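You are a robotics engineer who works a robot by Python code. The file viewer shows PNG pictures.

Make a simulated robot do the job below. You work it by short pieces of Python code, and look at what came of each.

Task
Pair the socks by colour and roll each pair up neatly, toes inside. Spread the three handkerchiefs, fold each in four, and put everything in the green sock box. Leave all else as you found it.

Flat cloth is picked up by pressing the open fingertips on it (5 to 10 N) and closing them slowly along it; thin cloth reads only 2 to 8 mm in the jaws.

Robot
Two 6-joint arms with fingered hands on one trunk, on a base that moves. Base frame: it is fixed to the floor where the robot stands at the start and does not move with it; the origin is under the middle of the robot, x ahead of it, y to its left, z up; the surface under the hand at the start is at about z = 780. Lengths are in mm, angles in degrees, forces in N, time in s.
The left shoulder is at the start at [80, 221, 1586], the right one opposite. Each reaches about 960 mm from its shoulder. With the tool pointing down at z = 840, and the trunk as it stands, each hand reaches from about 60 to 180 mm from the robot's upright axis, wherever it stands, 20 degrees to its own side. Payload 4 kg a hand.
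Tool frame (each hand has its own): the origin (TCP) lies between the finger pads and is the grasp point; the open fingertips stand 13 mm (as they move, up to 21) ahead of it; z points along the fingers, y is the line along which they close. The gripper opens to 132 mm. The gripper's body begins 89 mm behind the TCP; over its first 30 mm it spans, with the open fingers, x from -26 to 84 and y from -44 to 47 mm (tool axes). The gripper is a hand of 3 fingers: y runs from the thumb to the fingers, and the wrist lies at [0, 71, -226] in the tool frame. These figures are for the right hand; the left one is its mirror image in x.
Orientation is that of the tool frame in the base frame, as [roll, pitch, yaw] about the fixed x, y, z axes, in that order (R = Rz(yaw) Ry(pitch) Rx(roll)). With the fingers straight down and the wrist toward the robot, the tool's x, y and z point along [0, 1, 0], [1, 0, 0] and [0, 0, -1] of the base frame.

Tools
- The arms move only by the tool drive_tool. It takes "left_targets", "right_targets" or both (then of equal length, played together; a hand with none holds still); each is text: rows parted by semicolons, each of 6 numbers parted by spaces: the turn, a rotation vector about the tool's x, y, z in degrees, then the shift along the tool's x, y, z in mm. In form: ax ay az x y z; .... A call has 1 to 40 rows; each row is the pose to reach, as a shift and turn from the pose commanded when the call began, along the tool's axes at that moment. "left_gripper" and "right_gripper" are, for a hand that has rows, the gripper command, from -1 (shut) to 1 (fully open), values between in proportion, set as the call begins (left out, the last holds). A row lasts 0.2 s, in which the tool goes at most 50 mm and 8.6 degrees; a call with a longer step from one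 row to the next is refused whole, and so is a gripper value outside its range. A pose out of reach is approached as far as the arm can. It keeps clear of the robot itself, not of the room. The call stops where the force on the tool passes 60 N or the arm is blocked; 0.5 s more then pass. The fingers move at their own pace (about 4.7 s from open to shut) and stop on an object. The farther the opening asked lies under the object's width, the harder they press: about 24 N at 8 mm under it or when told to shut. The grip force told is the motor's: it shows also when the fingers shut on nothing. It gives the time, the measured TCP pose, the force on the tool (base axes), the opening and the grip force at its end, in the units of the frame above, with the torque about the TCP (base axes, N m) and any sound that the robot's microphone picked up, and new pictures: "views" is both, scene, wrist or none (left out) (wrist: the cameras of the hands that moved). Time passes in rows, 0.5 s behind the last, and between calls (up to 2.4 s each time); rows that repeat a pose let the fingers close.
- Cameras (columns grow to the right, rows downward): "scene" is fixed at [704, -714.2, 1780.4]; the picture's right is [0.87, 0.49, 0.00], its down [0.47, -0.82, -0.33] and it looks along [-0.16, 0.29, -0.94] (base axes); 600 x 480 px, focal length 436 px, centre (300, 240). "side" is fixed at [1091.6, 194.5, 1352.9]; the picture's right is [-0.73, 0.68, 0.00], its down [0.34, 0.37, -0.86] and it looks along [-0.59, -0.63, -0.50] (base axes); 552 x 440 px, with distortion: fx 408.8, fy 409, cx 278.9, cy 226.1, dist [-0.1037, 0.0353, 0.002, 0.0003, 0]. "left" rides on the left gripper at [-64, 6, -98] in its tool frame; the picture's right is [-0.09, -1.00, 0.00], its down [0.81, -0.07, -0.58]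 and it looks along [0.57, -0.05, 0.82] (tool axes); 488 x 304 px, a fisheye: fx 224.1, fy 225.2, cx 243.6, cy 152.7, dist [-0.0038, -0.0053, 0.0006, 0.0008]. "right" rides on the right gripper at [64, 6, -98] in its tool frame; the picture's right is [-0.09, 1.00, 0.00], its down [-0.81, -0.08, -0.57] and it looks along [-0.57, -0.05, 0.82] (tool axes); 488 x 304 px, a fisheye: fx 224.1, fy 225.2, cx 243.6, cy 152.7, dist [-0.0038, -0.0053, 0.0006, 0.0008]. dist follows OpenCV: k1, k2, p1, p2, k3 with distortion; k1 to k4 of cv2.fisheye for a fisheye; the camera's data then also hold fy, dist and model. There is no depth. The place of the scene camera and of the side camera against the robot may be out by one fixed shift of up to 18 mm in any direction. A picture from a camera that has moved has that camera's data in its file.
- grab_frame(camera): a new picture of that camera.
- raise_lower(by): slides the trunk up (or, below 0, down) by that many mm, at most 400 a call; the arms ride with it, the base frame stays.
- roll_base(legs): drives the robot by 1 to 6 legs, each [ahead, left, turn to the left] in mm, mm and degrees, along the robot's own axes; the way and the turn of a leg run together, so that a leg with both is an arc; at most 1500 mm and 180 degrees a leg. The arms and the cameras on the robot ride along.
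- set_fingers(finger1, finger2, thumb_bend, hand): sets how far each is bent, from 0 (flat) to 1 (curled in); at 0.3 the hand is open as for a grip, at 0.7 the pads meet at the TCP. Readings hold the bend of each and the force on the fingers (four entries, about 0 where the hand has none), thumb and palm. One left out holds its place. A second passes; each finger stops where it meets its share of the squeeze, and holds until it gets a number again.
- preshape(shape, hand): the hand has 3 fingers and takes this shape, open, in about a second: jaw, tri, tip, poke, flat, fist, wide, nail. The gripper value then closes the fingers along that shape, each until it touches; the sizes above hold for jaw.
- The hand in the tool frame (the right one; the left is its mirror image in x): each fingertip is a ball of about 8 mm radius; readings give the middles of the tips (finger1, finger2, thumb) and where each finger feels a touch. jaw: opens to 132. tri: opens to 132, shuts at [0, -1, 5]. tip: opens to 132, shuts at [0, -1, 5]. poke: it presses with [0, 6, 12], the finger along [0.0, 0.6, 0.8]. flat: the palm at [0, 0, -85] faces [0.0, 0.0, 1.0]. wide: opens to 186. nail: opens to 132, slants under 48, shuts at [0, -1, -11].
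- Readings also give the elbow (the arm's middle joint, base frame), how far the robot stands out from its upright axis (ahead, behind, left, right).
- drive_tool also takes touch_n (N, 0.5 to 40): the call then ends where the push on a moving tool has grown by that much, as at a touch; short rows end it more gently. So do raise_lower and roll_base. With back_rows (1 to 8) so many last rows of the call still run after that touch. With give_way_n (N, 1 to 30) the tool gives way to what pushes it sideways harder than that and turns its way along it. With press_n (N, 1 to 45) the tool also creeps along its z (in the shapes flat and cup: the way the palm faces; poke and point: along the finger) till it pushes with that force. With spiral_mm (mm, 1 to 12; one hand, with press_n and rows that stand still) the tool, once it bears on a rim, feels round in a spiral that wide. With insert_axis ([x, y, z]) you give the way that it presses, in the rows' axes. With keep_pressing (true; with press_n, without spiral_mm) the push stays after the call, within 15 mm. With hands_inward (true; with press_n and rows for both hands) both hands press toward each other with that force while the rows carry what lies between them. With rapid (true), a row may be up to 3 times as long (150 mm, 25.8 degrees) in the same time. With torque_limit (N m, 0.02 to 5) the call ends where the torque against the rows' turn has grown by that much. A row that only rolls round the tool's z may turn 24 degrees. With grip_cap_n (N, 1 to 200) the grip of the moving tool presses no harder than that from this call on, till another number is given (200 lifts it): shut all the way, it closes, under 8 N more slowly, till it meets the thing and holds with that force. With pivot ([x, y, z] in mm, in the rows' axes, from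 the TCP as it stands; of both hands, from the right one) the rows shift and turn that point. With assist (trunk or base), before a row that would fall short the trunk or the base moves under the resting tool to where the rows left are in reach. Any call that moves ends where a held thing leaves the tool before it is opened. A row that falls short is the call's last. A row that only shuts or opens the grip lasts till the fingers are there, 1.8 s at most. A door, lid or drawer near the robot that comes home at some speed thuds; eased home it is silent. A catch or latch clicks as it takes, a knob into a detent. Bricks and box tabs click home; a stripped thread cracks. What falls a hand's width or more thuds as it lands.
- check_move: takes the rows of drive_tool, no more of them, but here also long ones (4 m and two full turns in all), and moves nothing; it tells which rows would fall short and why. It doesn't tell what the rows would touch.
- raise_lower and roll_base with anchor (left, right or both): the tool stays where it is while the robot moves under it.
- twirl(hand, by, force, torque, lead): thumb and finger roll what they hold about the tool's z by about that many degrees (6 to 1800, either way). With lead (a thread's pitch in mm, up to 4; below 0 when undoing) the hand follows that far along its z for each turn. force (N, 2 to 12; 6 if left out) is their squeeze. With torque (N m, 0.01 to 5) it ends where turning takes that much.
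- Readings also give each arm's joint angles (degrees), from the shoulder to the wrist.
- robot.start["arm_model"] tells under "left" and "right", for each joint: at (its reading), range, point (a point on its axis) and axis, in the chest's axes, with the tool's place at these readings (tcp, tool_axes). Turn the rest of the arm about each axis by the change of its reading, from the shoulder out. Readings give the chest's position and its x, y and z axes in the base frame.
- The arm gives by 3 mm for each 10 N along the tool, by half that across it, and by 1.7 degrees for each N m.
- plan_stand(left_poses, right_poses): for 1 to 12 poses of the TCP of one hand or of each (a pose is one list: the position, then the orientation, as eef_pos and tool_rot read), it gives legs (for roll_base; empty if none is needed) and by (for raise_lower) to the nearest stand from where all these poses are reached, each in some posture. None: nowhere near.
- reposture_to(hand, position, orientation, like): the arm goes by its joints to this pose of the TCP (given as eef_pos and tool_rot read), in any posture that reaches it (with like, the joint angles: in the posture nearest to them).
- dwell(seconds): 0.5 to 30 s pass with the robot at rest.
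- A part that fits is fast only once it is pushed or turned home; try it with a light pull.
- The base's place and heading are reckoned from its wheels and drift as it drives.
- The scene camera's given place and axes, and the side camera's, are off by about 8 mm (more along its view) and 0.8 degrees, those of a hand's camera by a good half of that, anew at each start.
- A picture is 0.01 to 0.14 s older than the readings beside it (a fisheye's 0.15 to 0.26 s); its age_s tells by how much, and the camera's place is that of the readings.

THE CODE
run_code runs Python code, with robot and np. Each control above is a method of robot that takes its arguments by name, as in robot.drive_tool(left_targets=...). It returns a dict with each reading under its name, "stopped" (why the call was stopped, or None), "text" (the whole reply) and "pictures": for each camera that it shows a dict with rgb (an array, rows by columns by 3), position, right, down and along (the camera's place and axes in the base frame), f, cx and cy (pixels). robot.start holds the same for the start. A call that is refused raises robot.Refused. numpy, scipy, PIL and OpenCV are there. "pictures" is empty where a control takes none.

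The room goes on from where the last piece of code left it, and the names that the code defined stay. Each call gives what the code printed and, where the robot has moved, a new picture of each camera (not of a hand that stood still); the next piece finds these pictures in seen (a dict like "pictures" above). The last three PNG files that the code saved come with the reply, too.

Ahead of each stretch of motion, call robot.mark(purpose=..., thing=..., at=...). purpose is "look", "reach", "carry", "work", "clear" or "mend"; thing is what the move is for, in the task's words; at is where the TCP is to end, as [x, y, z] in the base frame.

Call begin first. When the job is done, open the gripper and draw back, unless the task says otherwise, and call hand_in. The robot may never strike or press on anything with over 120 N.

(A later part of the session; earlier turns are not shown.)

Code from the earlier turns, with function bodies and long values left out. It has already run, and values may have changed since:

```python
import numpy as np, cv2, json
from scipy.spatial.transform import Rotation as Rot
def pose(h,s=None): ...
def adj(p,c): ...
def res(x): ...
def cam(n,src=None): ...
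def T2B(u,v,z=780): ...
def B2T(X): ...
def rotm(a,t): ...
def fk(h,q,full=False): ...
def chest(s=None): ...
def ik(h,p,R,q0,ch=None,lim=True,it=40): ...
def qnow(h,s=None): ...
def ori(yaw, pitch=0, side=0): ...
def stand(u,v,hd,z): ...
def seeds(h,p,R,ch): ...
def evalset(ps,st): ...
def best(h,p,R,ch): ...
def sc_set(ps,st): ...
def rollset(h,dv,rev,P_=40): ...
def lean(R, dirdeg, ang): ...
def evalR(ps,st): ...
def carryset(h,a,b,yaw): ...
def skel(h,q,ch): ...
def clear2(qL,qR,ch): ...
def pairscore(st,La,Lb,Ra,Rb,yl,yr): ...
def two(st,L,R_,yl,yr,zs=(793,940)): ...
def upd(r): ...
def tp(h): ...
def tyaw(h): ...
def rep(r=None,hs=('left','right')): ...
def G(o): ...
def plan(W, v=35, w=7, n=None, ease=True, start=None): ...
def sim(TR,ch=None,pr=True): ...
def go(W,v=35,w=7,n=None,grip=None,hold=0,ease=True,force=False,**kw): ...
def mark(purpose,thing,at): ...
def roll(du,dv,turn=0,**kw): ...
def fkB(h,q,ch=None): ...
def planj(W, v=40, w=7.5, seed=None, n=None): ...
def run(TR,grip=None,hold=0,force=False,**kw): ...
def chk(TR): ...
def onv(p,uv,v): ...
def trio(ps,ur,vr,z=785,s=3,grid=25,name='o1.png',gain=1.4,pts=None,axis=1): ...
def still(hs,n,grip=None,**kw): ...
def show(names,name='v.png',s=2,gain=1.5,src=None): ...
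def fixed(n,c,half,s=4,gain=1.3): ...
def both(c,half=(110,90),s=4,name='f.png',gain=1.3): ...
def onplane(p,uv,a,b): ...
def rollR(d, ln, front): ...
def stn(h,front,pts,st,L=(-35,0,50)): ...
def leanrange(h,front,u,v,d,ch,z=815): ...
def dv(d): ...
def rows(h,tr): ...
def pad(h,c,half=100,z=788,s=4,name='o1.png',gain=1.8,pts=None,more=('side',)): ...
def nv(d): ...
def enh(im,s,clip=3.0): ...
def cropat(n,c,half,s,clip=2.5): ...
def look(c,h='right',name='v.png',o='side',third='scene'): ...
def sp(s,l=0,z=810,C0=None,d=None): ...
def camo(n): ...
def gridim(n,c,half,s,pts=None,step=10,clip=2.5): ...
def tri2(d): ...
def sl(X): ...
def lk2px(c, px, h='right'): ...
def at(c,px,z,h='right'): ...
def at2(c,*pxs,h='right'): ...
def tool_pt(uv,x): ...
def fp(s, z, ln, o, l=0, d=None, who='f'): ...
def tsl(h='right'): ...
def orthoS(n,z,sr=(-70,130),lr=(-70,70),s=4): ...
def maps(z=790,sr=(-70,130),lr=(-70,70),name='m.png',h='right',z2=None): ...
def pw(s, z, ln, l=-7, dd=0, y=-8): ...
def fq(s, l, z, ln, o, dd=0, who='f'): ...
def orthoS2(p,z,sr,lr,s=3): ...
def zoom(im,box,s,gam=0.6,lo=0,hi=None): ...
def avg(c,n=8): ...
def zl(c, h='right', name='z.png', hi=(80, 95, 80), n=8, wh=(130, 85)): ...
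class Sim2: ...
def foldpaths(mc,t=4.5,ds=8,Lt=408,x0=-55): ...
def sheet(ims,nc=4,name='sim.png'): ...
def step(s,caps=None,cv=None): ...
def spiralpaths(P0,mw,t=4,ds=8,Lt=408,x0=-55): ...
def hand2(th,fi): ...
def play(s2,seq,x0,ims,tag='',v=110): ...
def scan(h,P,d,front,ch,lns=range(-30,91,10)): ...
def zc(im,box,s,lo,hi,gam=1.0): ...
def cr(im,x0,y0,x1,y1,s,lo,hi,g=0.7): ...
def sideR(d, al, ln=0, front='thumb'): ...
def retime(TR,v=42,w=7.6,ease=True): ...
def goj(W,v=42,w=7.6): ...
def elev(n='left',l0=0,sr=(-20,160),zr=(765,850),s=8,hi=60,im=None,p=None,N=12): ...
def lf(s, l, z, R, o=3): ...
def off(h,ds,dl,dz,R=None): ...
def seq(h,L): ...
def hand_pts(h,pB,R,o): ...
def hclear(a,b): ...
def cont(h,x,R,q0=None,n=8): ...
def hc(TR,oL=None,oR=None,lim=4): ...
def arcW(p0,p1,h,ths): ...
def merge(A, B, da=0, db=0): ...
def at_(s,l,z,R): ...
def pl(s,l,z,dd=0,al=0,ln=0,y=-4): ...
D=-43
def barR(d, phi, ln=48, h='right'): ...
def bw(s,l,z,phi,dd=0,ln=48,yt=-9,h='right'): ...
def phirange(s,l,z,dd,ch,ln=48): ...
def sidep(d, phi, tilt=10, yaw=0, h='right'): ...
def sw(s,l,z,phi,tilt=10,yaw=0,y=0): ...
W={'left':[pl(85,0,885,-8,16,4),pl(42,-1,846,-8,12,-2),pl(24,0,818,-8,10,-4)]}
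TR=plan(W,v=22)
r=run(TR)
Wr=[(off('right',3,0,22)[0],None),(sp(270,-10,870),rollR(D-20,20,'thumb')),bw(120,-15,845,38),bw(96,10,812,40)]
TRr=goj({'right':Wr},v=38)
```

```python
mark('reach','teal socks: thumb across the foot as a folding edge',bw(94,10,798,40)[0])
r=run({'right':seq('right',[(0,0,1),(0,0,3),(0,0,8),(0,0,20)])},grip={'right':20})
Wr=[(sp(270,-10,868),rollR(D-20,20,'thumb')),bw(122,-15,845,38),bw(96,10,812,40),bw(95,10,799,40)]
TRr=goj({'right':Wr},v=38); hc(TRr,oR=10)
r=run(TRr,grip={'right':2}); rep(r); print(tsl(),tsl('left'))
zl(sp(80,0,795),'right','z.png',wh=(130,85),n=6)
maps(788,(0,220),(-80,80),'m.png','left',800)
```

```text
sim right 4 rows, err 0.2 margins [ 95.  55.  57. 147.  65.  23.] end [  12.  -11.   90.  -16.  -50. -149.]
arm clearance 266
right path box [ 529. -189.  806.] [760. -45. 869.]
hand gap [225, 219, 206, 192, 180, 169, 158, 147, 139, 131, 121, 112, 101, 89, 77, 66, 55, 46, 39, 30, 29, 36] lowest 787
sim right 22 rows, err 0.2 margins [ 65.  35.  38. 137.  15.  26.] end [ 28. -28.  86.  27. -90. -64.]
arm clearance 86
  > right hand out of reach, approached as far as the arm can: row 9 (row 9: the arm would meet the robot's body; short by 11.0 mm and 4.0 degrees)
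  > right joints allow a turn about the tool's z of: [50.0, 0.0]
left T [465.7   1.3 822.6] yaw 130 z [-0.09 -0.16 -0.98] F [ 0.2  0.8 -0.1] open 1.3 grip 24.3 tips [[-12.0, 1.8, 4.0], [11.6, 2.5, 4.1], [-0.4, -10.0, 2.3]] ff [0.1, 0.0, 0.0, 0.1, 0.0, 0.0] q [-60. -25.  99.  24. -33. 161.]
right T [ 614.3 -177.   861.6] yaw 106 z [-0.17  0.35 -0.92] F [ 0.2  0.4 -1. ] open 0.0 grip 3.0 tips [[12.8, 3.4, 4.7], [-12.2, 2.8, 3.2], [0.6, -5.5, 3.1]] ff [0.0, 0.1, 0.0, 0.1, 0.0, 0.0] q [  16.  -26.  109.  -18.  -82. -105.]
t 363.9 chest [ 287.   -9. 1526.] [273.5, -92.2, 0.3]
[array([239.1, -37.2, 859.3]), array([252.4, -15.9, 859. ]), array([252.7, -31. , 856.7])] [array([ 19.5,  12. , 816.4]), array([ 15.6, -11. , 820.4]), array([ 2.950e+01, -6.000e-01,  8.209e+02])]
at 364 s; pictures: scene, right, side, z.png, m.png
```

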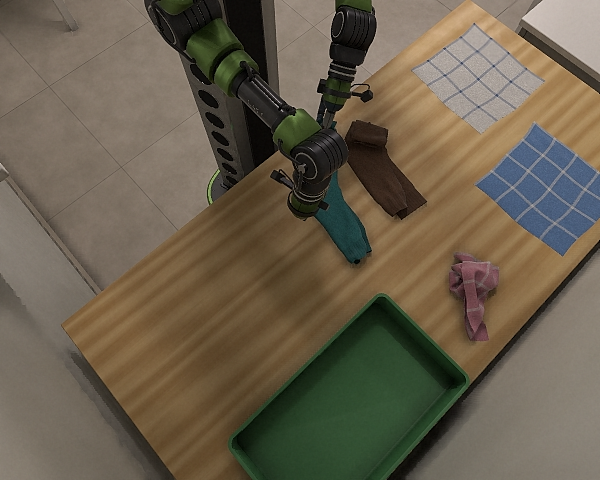

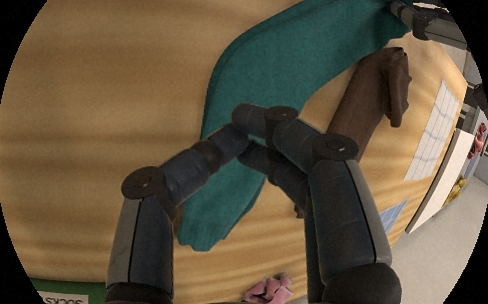

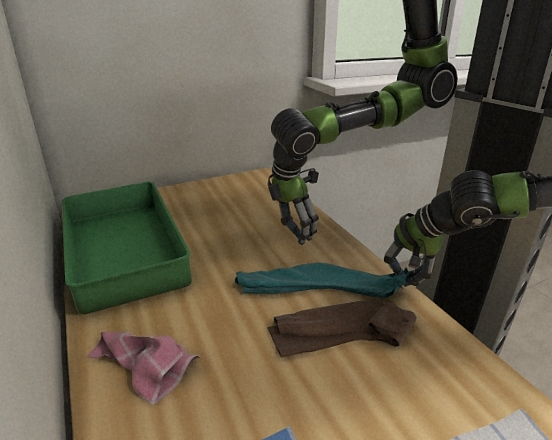

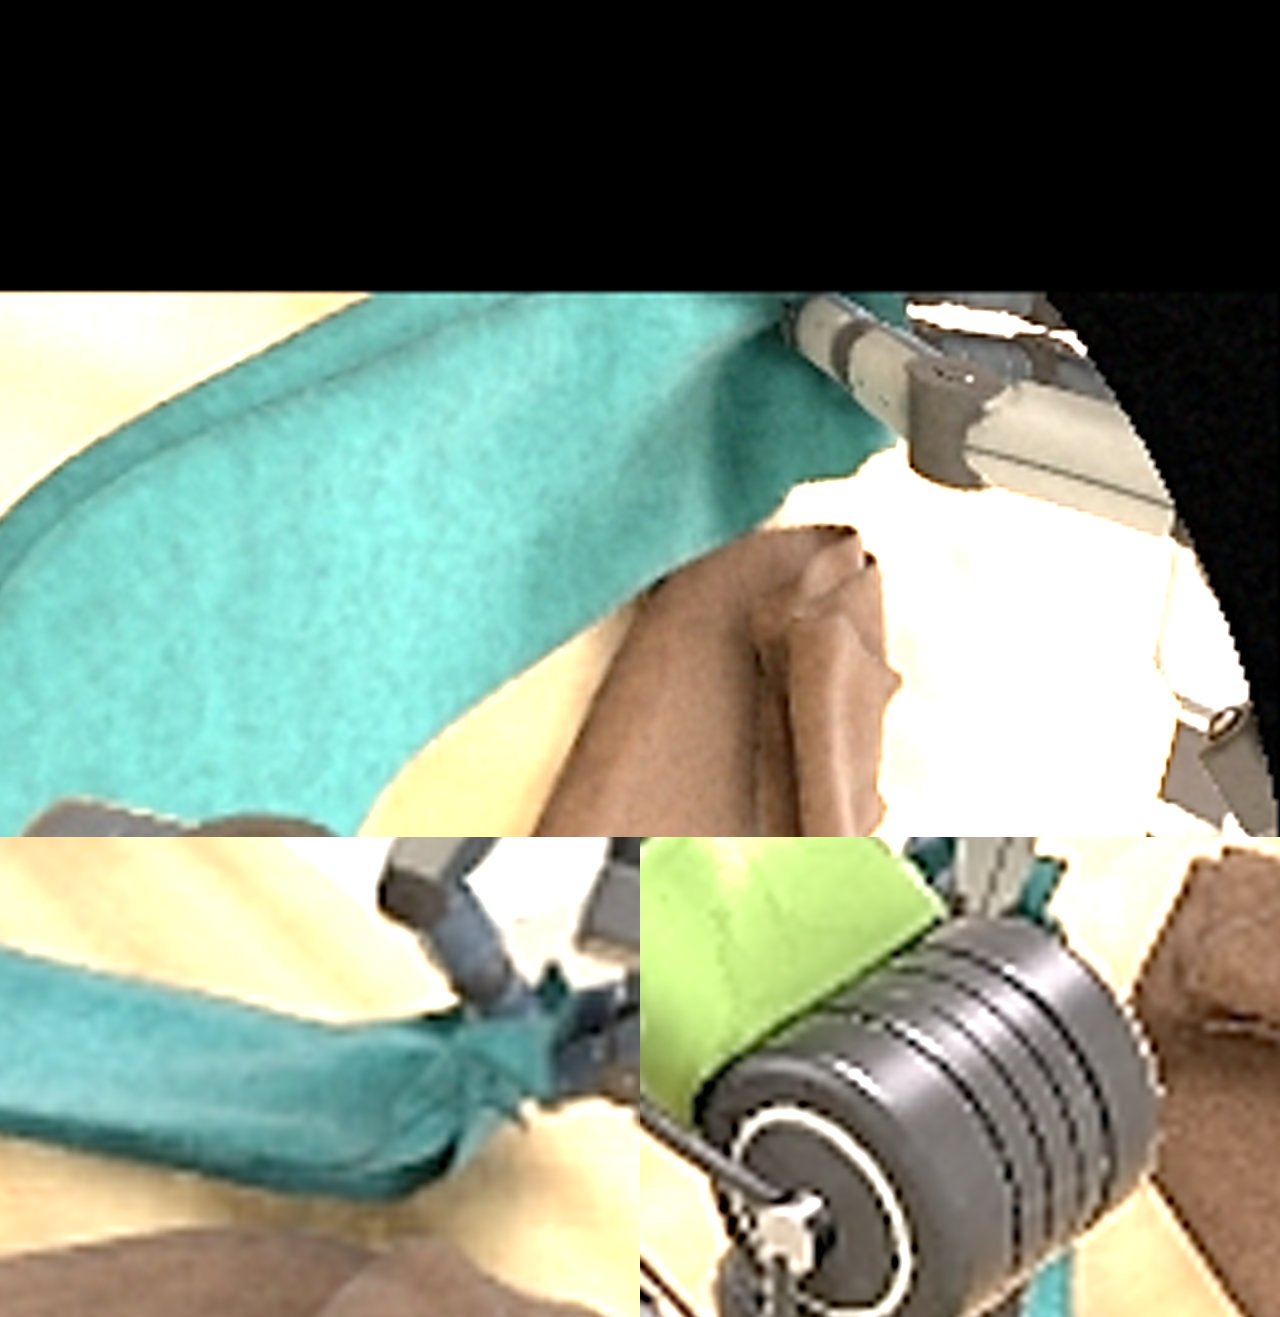

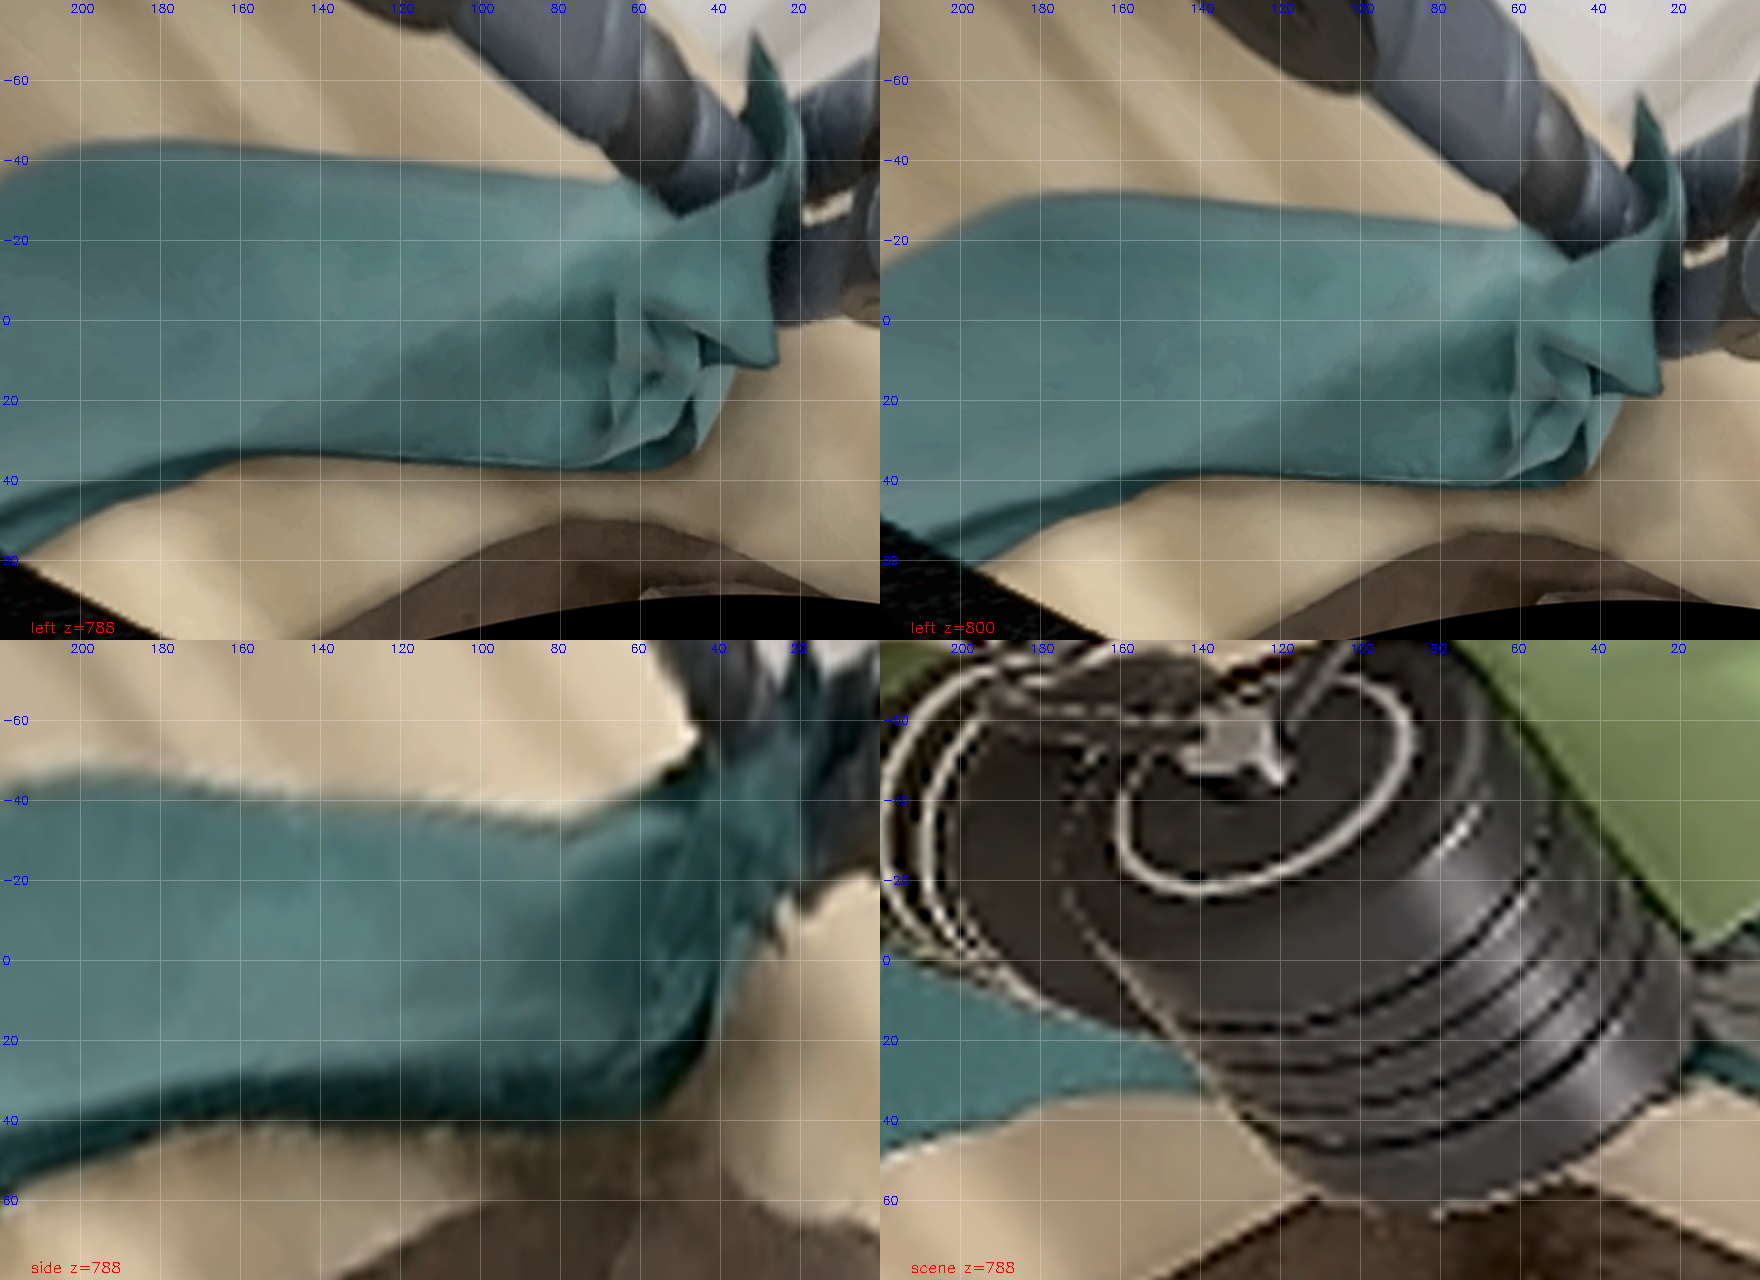

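```python
W={'left':[pl(32,0,845,-8,14,0),pl(58,0,868,-8,19,10),pl(90,0,870,-7,24,22),pl(114,0,852,-7,26,32),pl(124,0,830,-7,26,38)]}
TR=plan(W,v=14); hc(TR); chk(TR)
mark('work','teal socks: fold the toes over',W['left'][-1][0])
r=run(TR); rep(r,['left']); print(tsl('left'))
zl(sp(110,0,800),'left','z.png',wh=(120,78),n=6)
maps(788,(20,220),(-80,80),'m.png','left',805)
```

```text
hand gap [142, 136, 128, 118, 106, 94, 80, 65, 52, 35, 17, 4, -5, -8] lowest 811
Traceback (most recent call last):
  File "code170", line 2, in <module>
    TR=plan(W,v=14); hc(TR); chk(TR)
                     ~~^^^^
  File "code143", line 8, in hc
    if min(out)<lim: raise Exception('hands too close')
                     ^^^^^^^^^^^^^^^^^^^^^^^^^^^^^^^^^^
Exception: hands too close
at 364 s; pictures: none, as the robot has not moved
```

```python
def ok(TR):
    t=robot.check_move(**{h+'_targets':rows(h,TR[h][:40]) for h in TR})['text']; g='every row is in reach' in t
    if not g: print(t)
    return g
_run0=run
def go(TR,grip=None,oL=None,oR=None,lim=4,**kw):
    hc(TR,oL,oR,lim)
    if not ok(TR): raise Exception('check_move objects')
    return run(TR,grip=grip,**kw)
TRl=plan(W,v=14)
TRr=plan({'right':[(sp(275,-60,862),rollR(D-8,22,'thumb'))]},v=14)
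TR=merge(TRl,TRr)
mark('work','teal socks: fold the toes over',W['left'][-1][0])
r=go(TR); rep(r); print(tsl('left'))
zl(sp(110,0,800),'left','z.png',wh=(120,78),n=6)
maps(788,(20,220),(-80,80),'m.png','left',805)
```

```text
hand gap [145, 147, 149, 146, 138, 126, 113, 99, 86, 70, 56, 46, 39, 37] lowest 811
right hand would fall short: row 1, 2, 3, 4, 5, 6, 7, 8, 9, 10, 11, 12, 13, 14 (row 1: the arm would meet the robot's body; short by 5.0 mm and 3.0 degrees; the last pose is in reach with the trunk moved by 50.0 mm; with assist the robot looks for a place from which the rows are in reach)
left fingertips at the last pose, as now bent (base frame): [[508.0, -214.0, 828.0], [488.0, -222.0, 839.0], [500.0, -229.0, 828.0]]
right fingertips at the last pose, as now bent (base frame): [[510.0, -384.0, 859.0], [532.0, -375.0, 860.0], [524.0, -387.0, 858.0]]
Traceback (most recent call last):
  File "code171", line 14, in <module>
    r=go(TR); rep(r); print(tsl('left'))
  File "code171", line 8, in go
    if not ok(TR): raise Exception('check_move objects')
                   ^^^^^^^^^^^^^^^^^^^^^^^^^^^^^^^^^^^^^
Exception: check_move objects
at 364 s; pictures: scene, side
```

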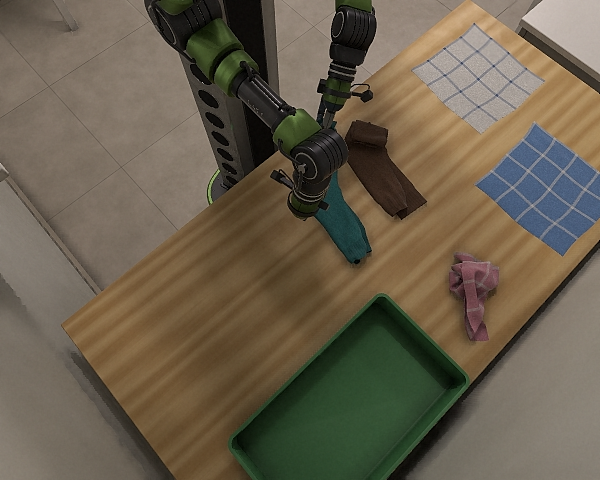

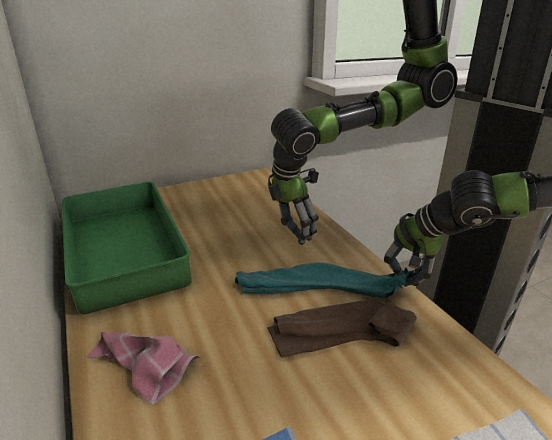

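```python
def elb(h,q): return fk(h,np.array(q,float),True)[2][2]
for q in([16,-26,109,-18,-82,-105],[-35,-27,106,-13,-87,-55],[28,-8,94,0,-86,-160],[-60,-25,99,24,-33,161]): print(q,elb('right',q).round(),elb('left',q).round())
print(np.round(fk('right',qnow('right'),True)[2]))
TRr=plan({'right':[(sp(290,-30,862),rollR(D-8,30,'thumb'))]},v=14); sim(TRr)
TR=merge(TRl,TRr)
r=go(TR); rep(r); print(tsl('left'))
zl(sp(110,0,800),'left','z.png',wh=(120,78),n=6)
maps(788,(20,220),(-80,80),'m.png','left',805)
```

```text
[16, -26, 109, -18, -82, -105] [ -48. -183. -353.] [ -47.  186. -354.]
[-35, -27, 106, -13, -87, -55] [ -34. -298. -351.] [ -34.  301. -352.]
[28, -8, 94, 0, -86, -160] [  65. -213. -376.] [  65.  215. -377.]
[-60, -25, 99, 24, -33, 161] [  16. -327. -355.] [  16.  330. -356.]
[[  77. -219.  104.]
 [  77. -219.    0.]
 [ -45. -185. -354.]
 [  56. -213. -404.]
 [ 278. -275. -428.]
 [ 275. -296. -495.]]
sim right 5 rows, err 0.3 margins [ 79.  41.  38. 147.  34.  33.] end [  28.  -18.  104.   -7.  -78. -139.]
arm clearance 241
hand gap [147, 153, 159, 162, 154, 142, 127, 107, 90, 71, 52, 37, 27, 22] lowest 811
right hand would fall short: row 1, 2, 3, 4, 5, 6, 7, 8, 9, 10, 11, 12, 13, 14 (row 1: the arm would meet the robot's body; short by 5.0 mm and 3.0 degrees; another posture of the arm reaches the last pose; with assist the robot looks for a place from which the rows are in reach)
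left fingertips at the last pose, as now bent (base frame): [[508.0, -214.0, 828.0], [488.0, -222.0, 839.0], [500.0, -229.0, 828.0]]
right fingertips at the last pose, as now bent (base frame): [[543.0, -381.0, 859.0], [566.0, -373.0, 860.0], [557.0, -384.0, 857.0]]
Traceback (most recent call last):
  File "code172", line 6, in <module>
    r=go(TR); rep(r); print(tsl('left'))
  File "code171", line 8, in go
    if not ok(TR): raise Exception('check_move objects')
                   ^^^^^^^^^^^^^^^^^^^^^^^^^^^^^^^^^^^^^
Exception: check_move objects
at 364 s; pictures: scene, side
```

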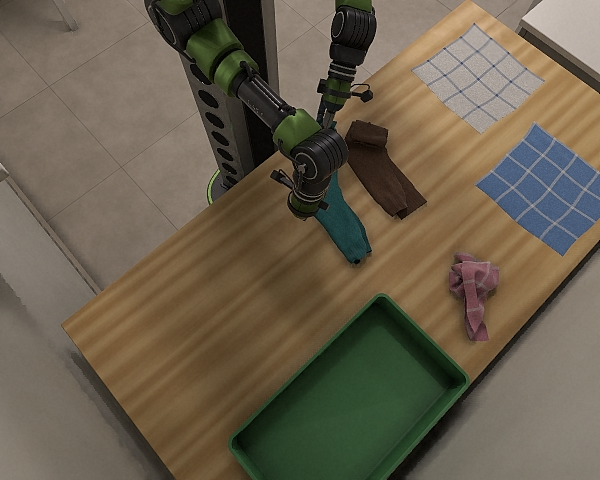

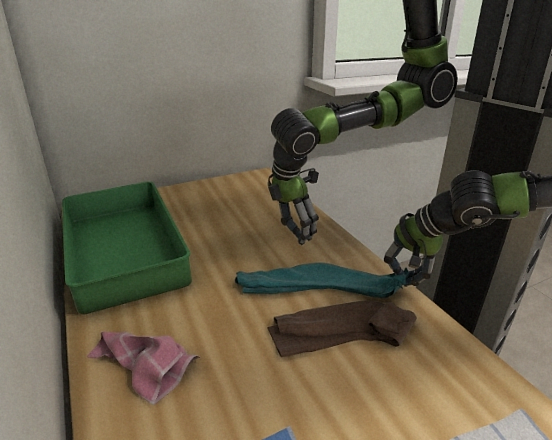

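```python
_best0=best
def best(h,p,R,ch):
    m,q=_best0(h,p,R,ch)
    if m>-100:
        e=elb(h,q); y=abs(e[1]) if (e[1]<0)==(h=='right') else -abs(e[1])
        m=min(m,max(y-186,(e[0]-40))/3+0)
    return m,q
q1=np.array([17,-12,98,-10,-78,-122.]); p,R=fkB('right',q1); print(B2T(p),sl(B2T(p)),elb('right',q1))
TRr={'right':[fkB('right',qnow('right')+(q1-qnow('right'))*t) for t in(.1,.3,.5,.7,.9,1)]}
TR=merge(TRl,TRr)
r=go(TR); rep(r); print(tsl('left'))
zl(sp(110,0,800),'left','z.png',wh=(120,78),n=6)
maps(788,(20,220),(-80,80),'m.png','left',805)
```

```text
[ 704.47813713 -162.13165339  857.68303887] [305.6  44.1 857.7] [  38.69124496 -207.41034603 -374.20134978]
hand gap [144, 148, 151, 154, 156, 149, 130, 109, 89, 68, 45, 28, 15, 9] lowest 811
sim left 14 rows, err 0.2 margins [ 48.  42.  45. 136.  37.   7.] end [-55.  21.  48.  27. -75. 160.]
sim right 14 rows, err 0.1 margins [ 90.  42.  39. 147.  33.  50.] end [  17.  -12.   98.  -10.  -78. -122.]
arm clearance 118
  > left joints allow a turn about the tool's z of: [40.0, -10.0]
  > right joints allow a turn about the tool's z of: [60.0, -40.0]
left T [543.2 -68.5 835.1] yaw 111 z [-0.66  0.25 -0.71] F [-0.1  0.2  0.6] open 1.7 grip 23.7 tips [[-12.0, 1.8, 4.0], [12.0, 2.5, 5.1], [-0.4, -10.0, 2.3]] ff [0.0, 0.0, 0.0, 0.0, 0.1, 0.0] q [-55.  20.  51.  27. -75. 161.]
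right T [ 704.4 -162.   858.2] yaw 124 z [-0.23  0.39 -0.89] F [ 0.6  0.2 -1.3] open 0.0 grip 2.9 tips [[12.8, 3.4, 4.7], [-11.6, 3.3, 4.9], [0.6, -5.5, 3.1]] ff [0.0, 0.0, 0.0, 0.0, 0.0, 0.1] q [  16.  -13.   99.  -10.  -78. -122.]
t 368.0 chest [ 289.  -10. 1526.] [273.5, -92.2, 0.3]
[array([121.1,  12.9, 828. ]), array([117.3,  -8.6, 838.1]), array([129.8,  -1.3, 827.8])]
at 368 s; pictures: scene, right, left, side, z.png, m.png
```

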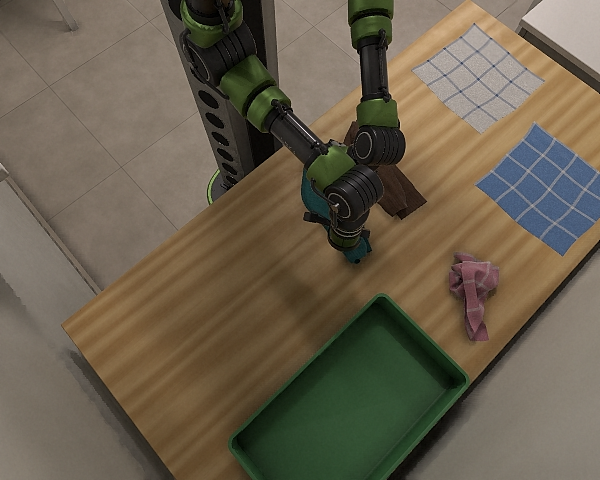

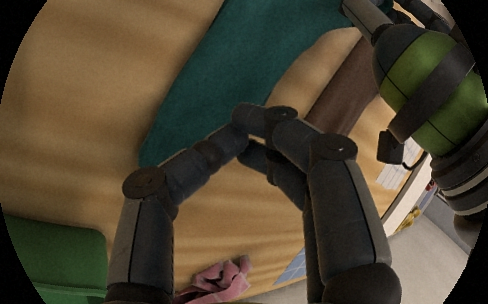

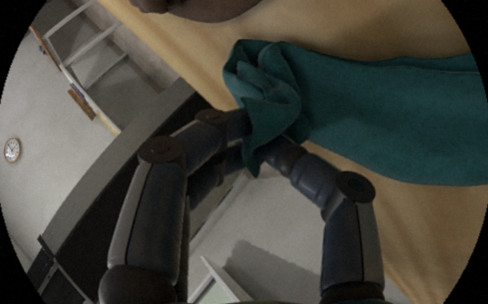

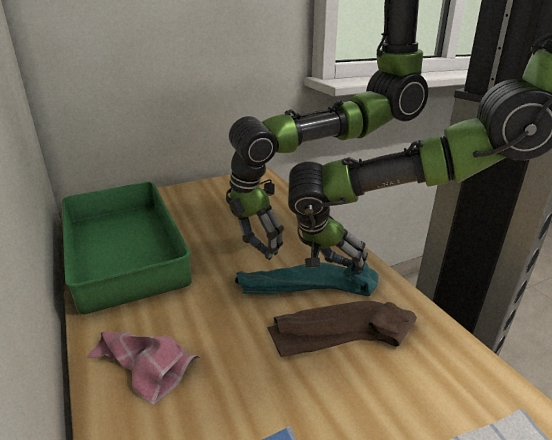

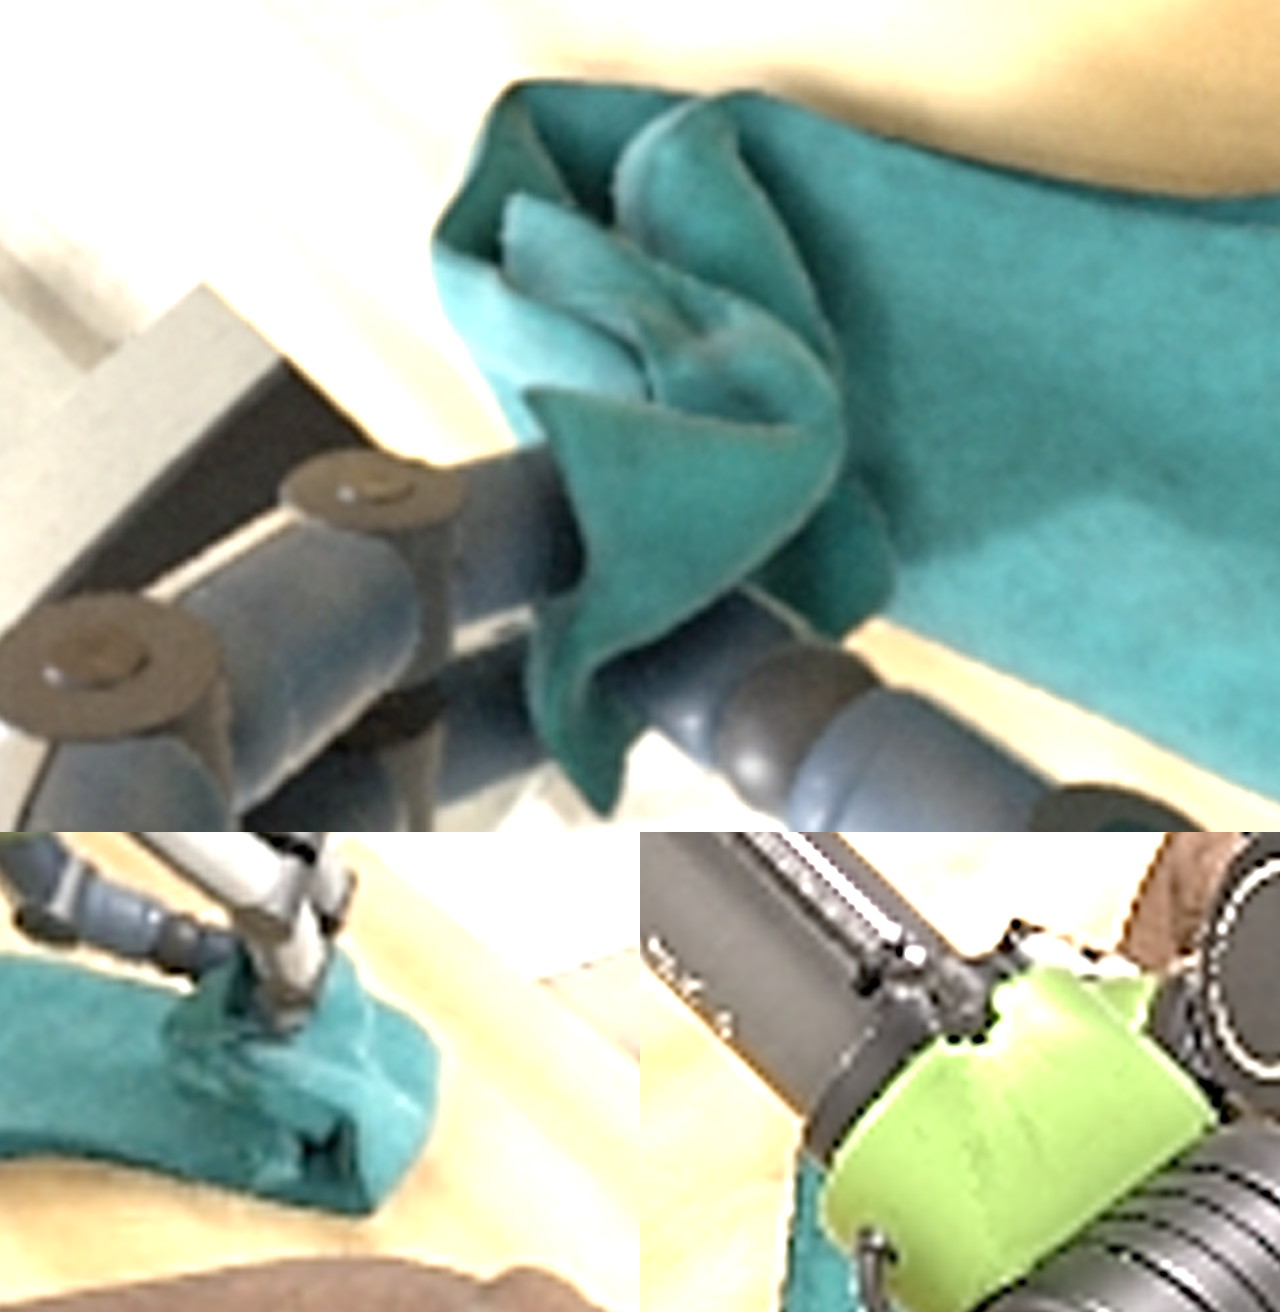

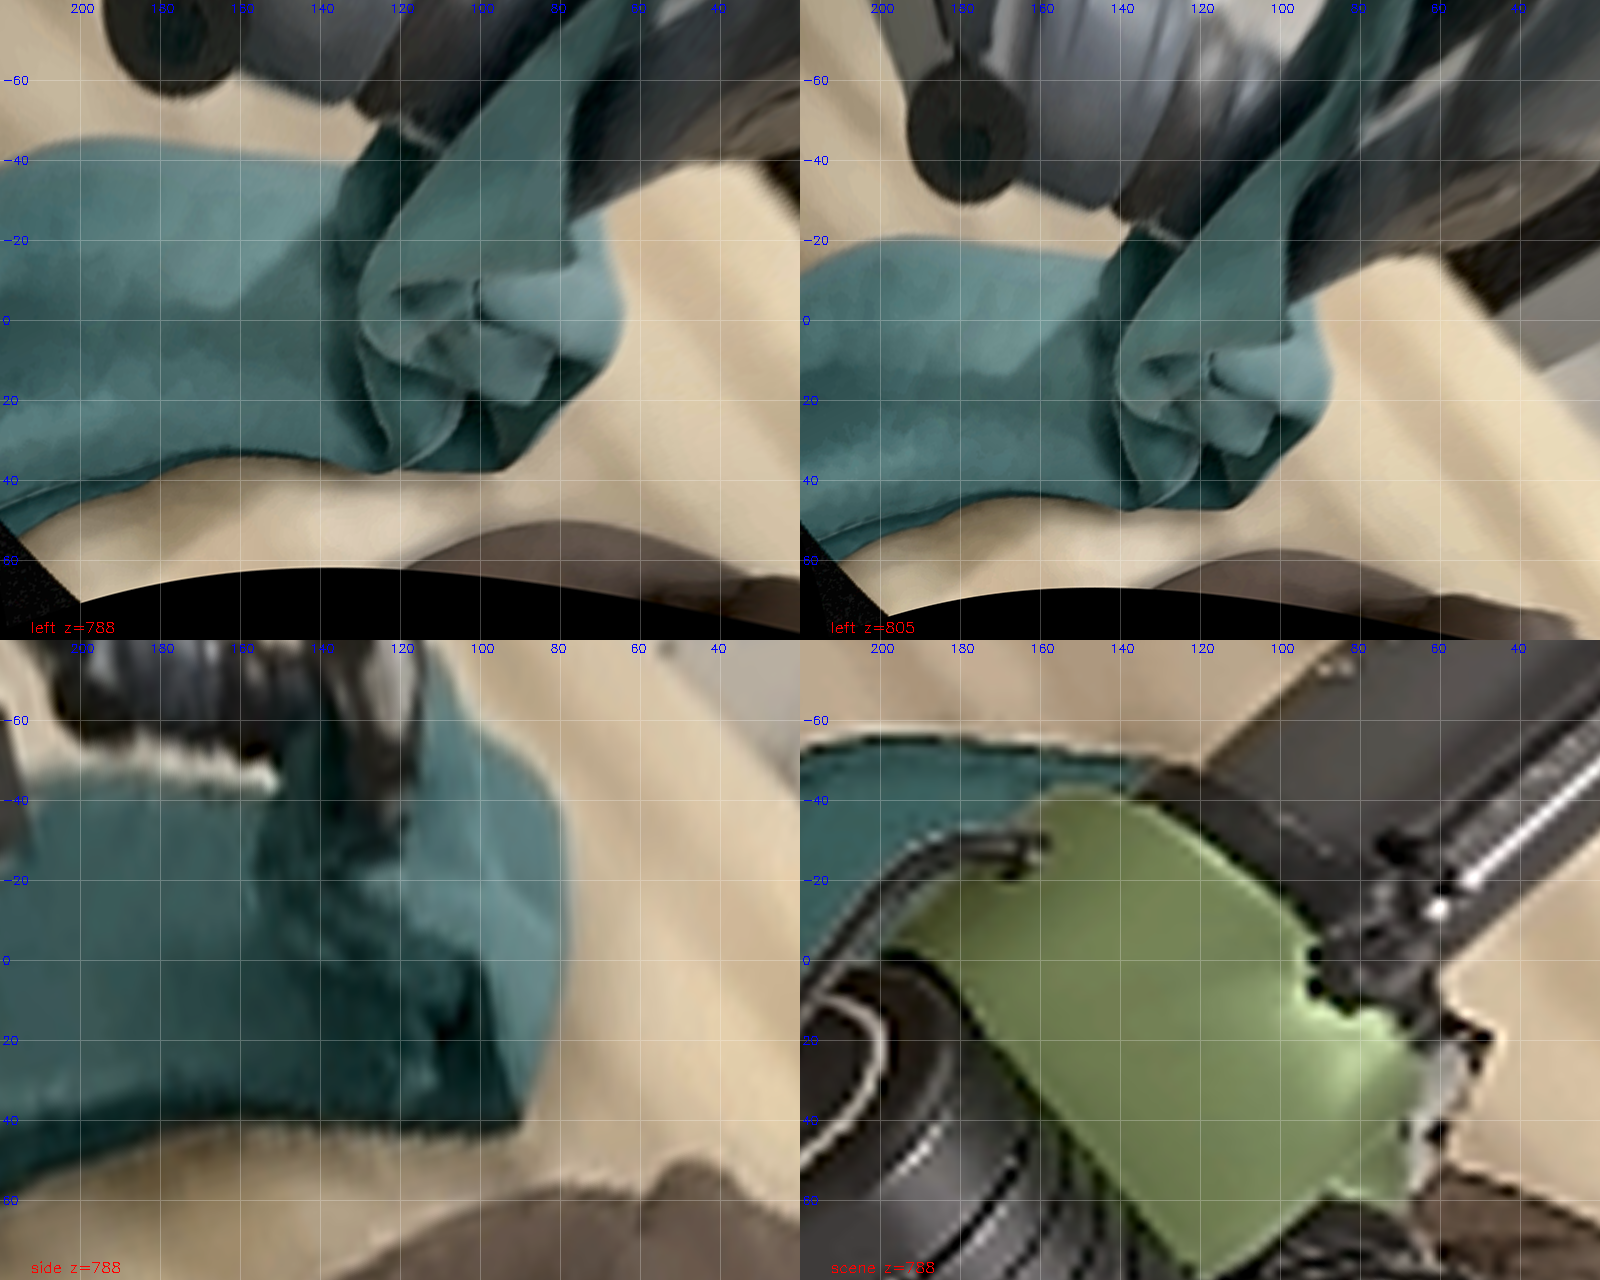

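```python
def plf(s,l,z,o,dd=0,al=0,ln=0):
    R=sideR(D+dd,al,ln); P=T2B(*sp(s,l,z))-R@np.array([0,(o+16)/2,4.5]); return (B2T(P),R)
W={'left':[plf(121,1,830,6,-7,24,30),plf(126,1,825,18,-7,22,14),plf(134,1,818,30,-7,20,-2),plf(140,1,815,34,-7,20,-10)]}
TR=plan(W,n=8)
mark('work','teal socks: let the toes go and lay them forward',W['left'][-1][0])
r=go(TR,grip={'left':34},oL=34); rep(r,['left']); print(tsl('left'))
zl(sp(125,0,800),'left','z.png',wh=(120,78),n=6)
maps(788,(30,230),(-80,80),'m.png','left',805)
```

```text
hand gap [11, 18, 30, 42, 52, 60, 59, 58] lowest 801
sim left 8 rows, err 0.0 margins [ 52.  61.  51. 119.  42.  10.] end [-53.  -5.  80.  45. -34. 147.]
arm clearance 118
  > left joints allow a turn about the tool's z of: [340.0, -10.0]
left T [571.4 -96.8 823.1] yaw 133 z [-0.15 -0.35 -0.93] F [ 0.5  1.7 -0.6] open 36.3 grip 0.0 tips [[-12.0, 25.5, 5.0], [12.4, 24.8, 5.6], [-0.3, -27.3, 4.2]] ff [0.1, 0.1, 0.0, 0.1, 0.0, 0.0] q [-54.  -6.  80.  44. -34. 148.]
t 370.2 chest [ 288.   -9. 1526.] [273.5, -92.2, 0.3]
[array([140.6,  12.2, 810.3]), array([138.5, -10.8, 818.1]), array([191.1,  -1.8, 823.5])]
at 371 s; pictures: scene, left, side, z.png, m.png
```

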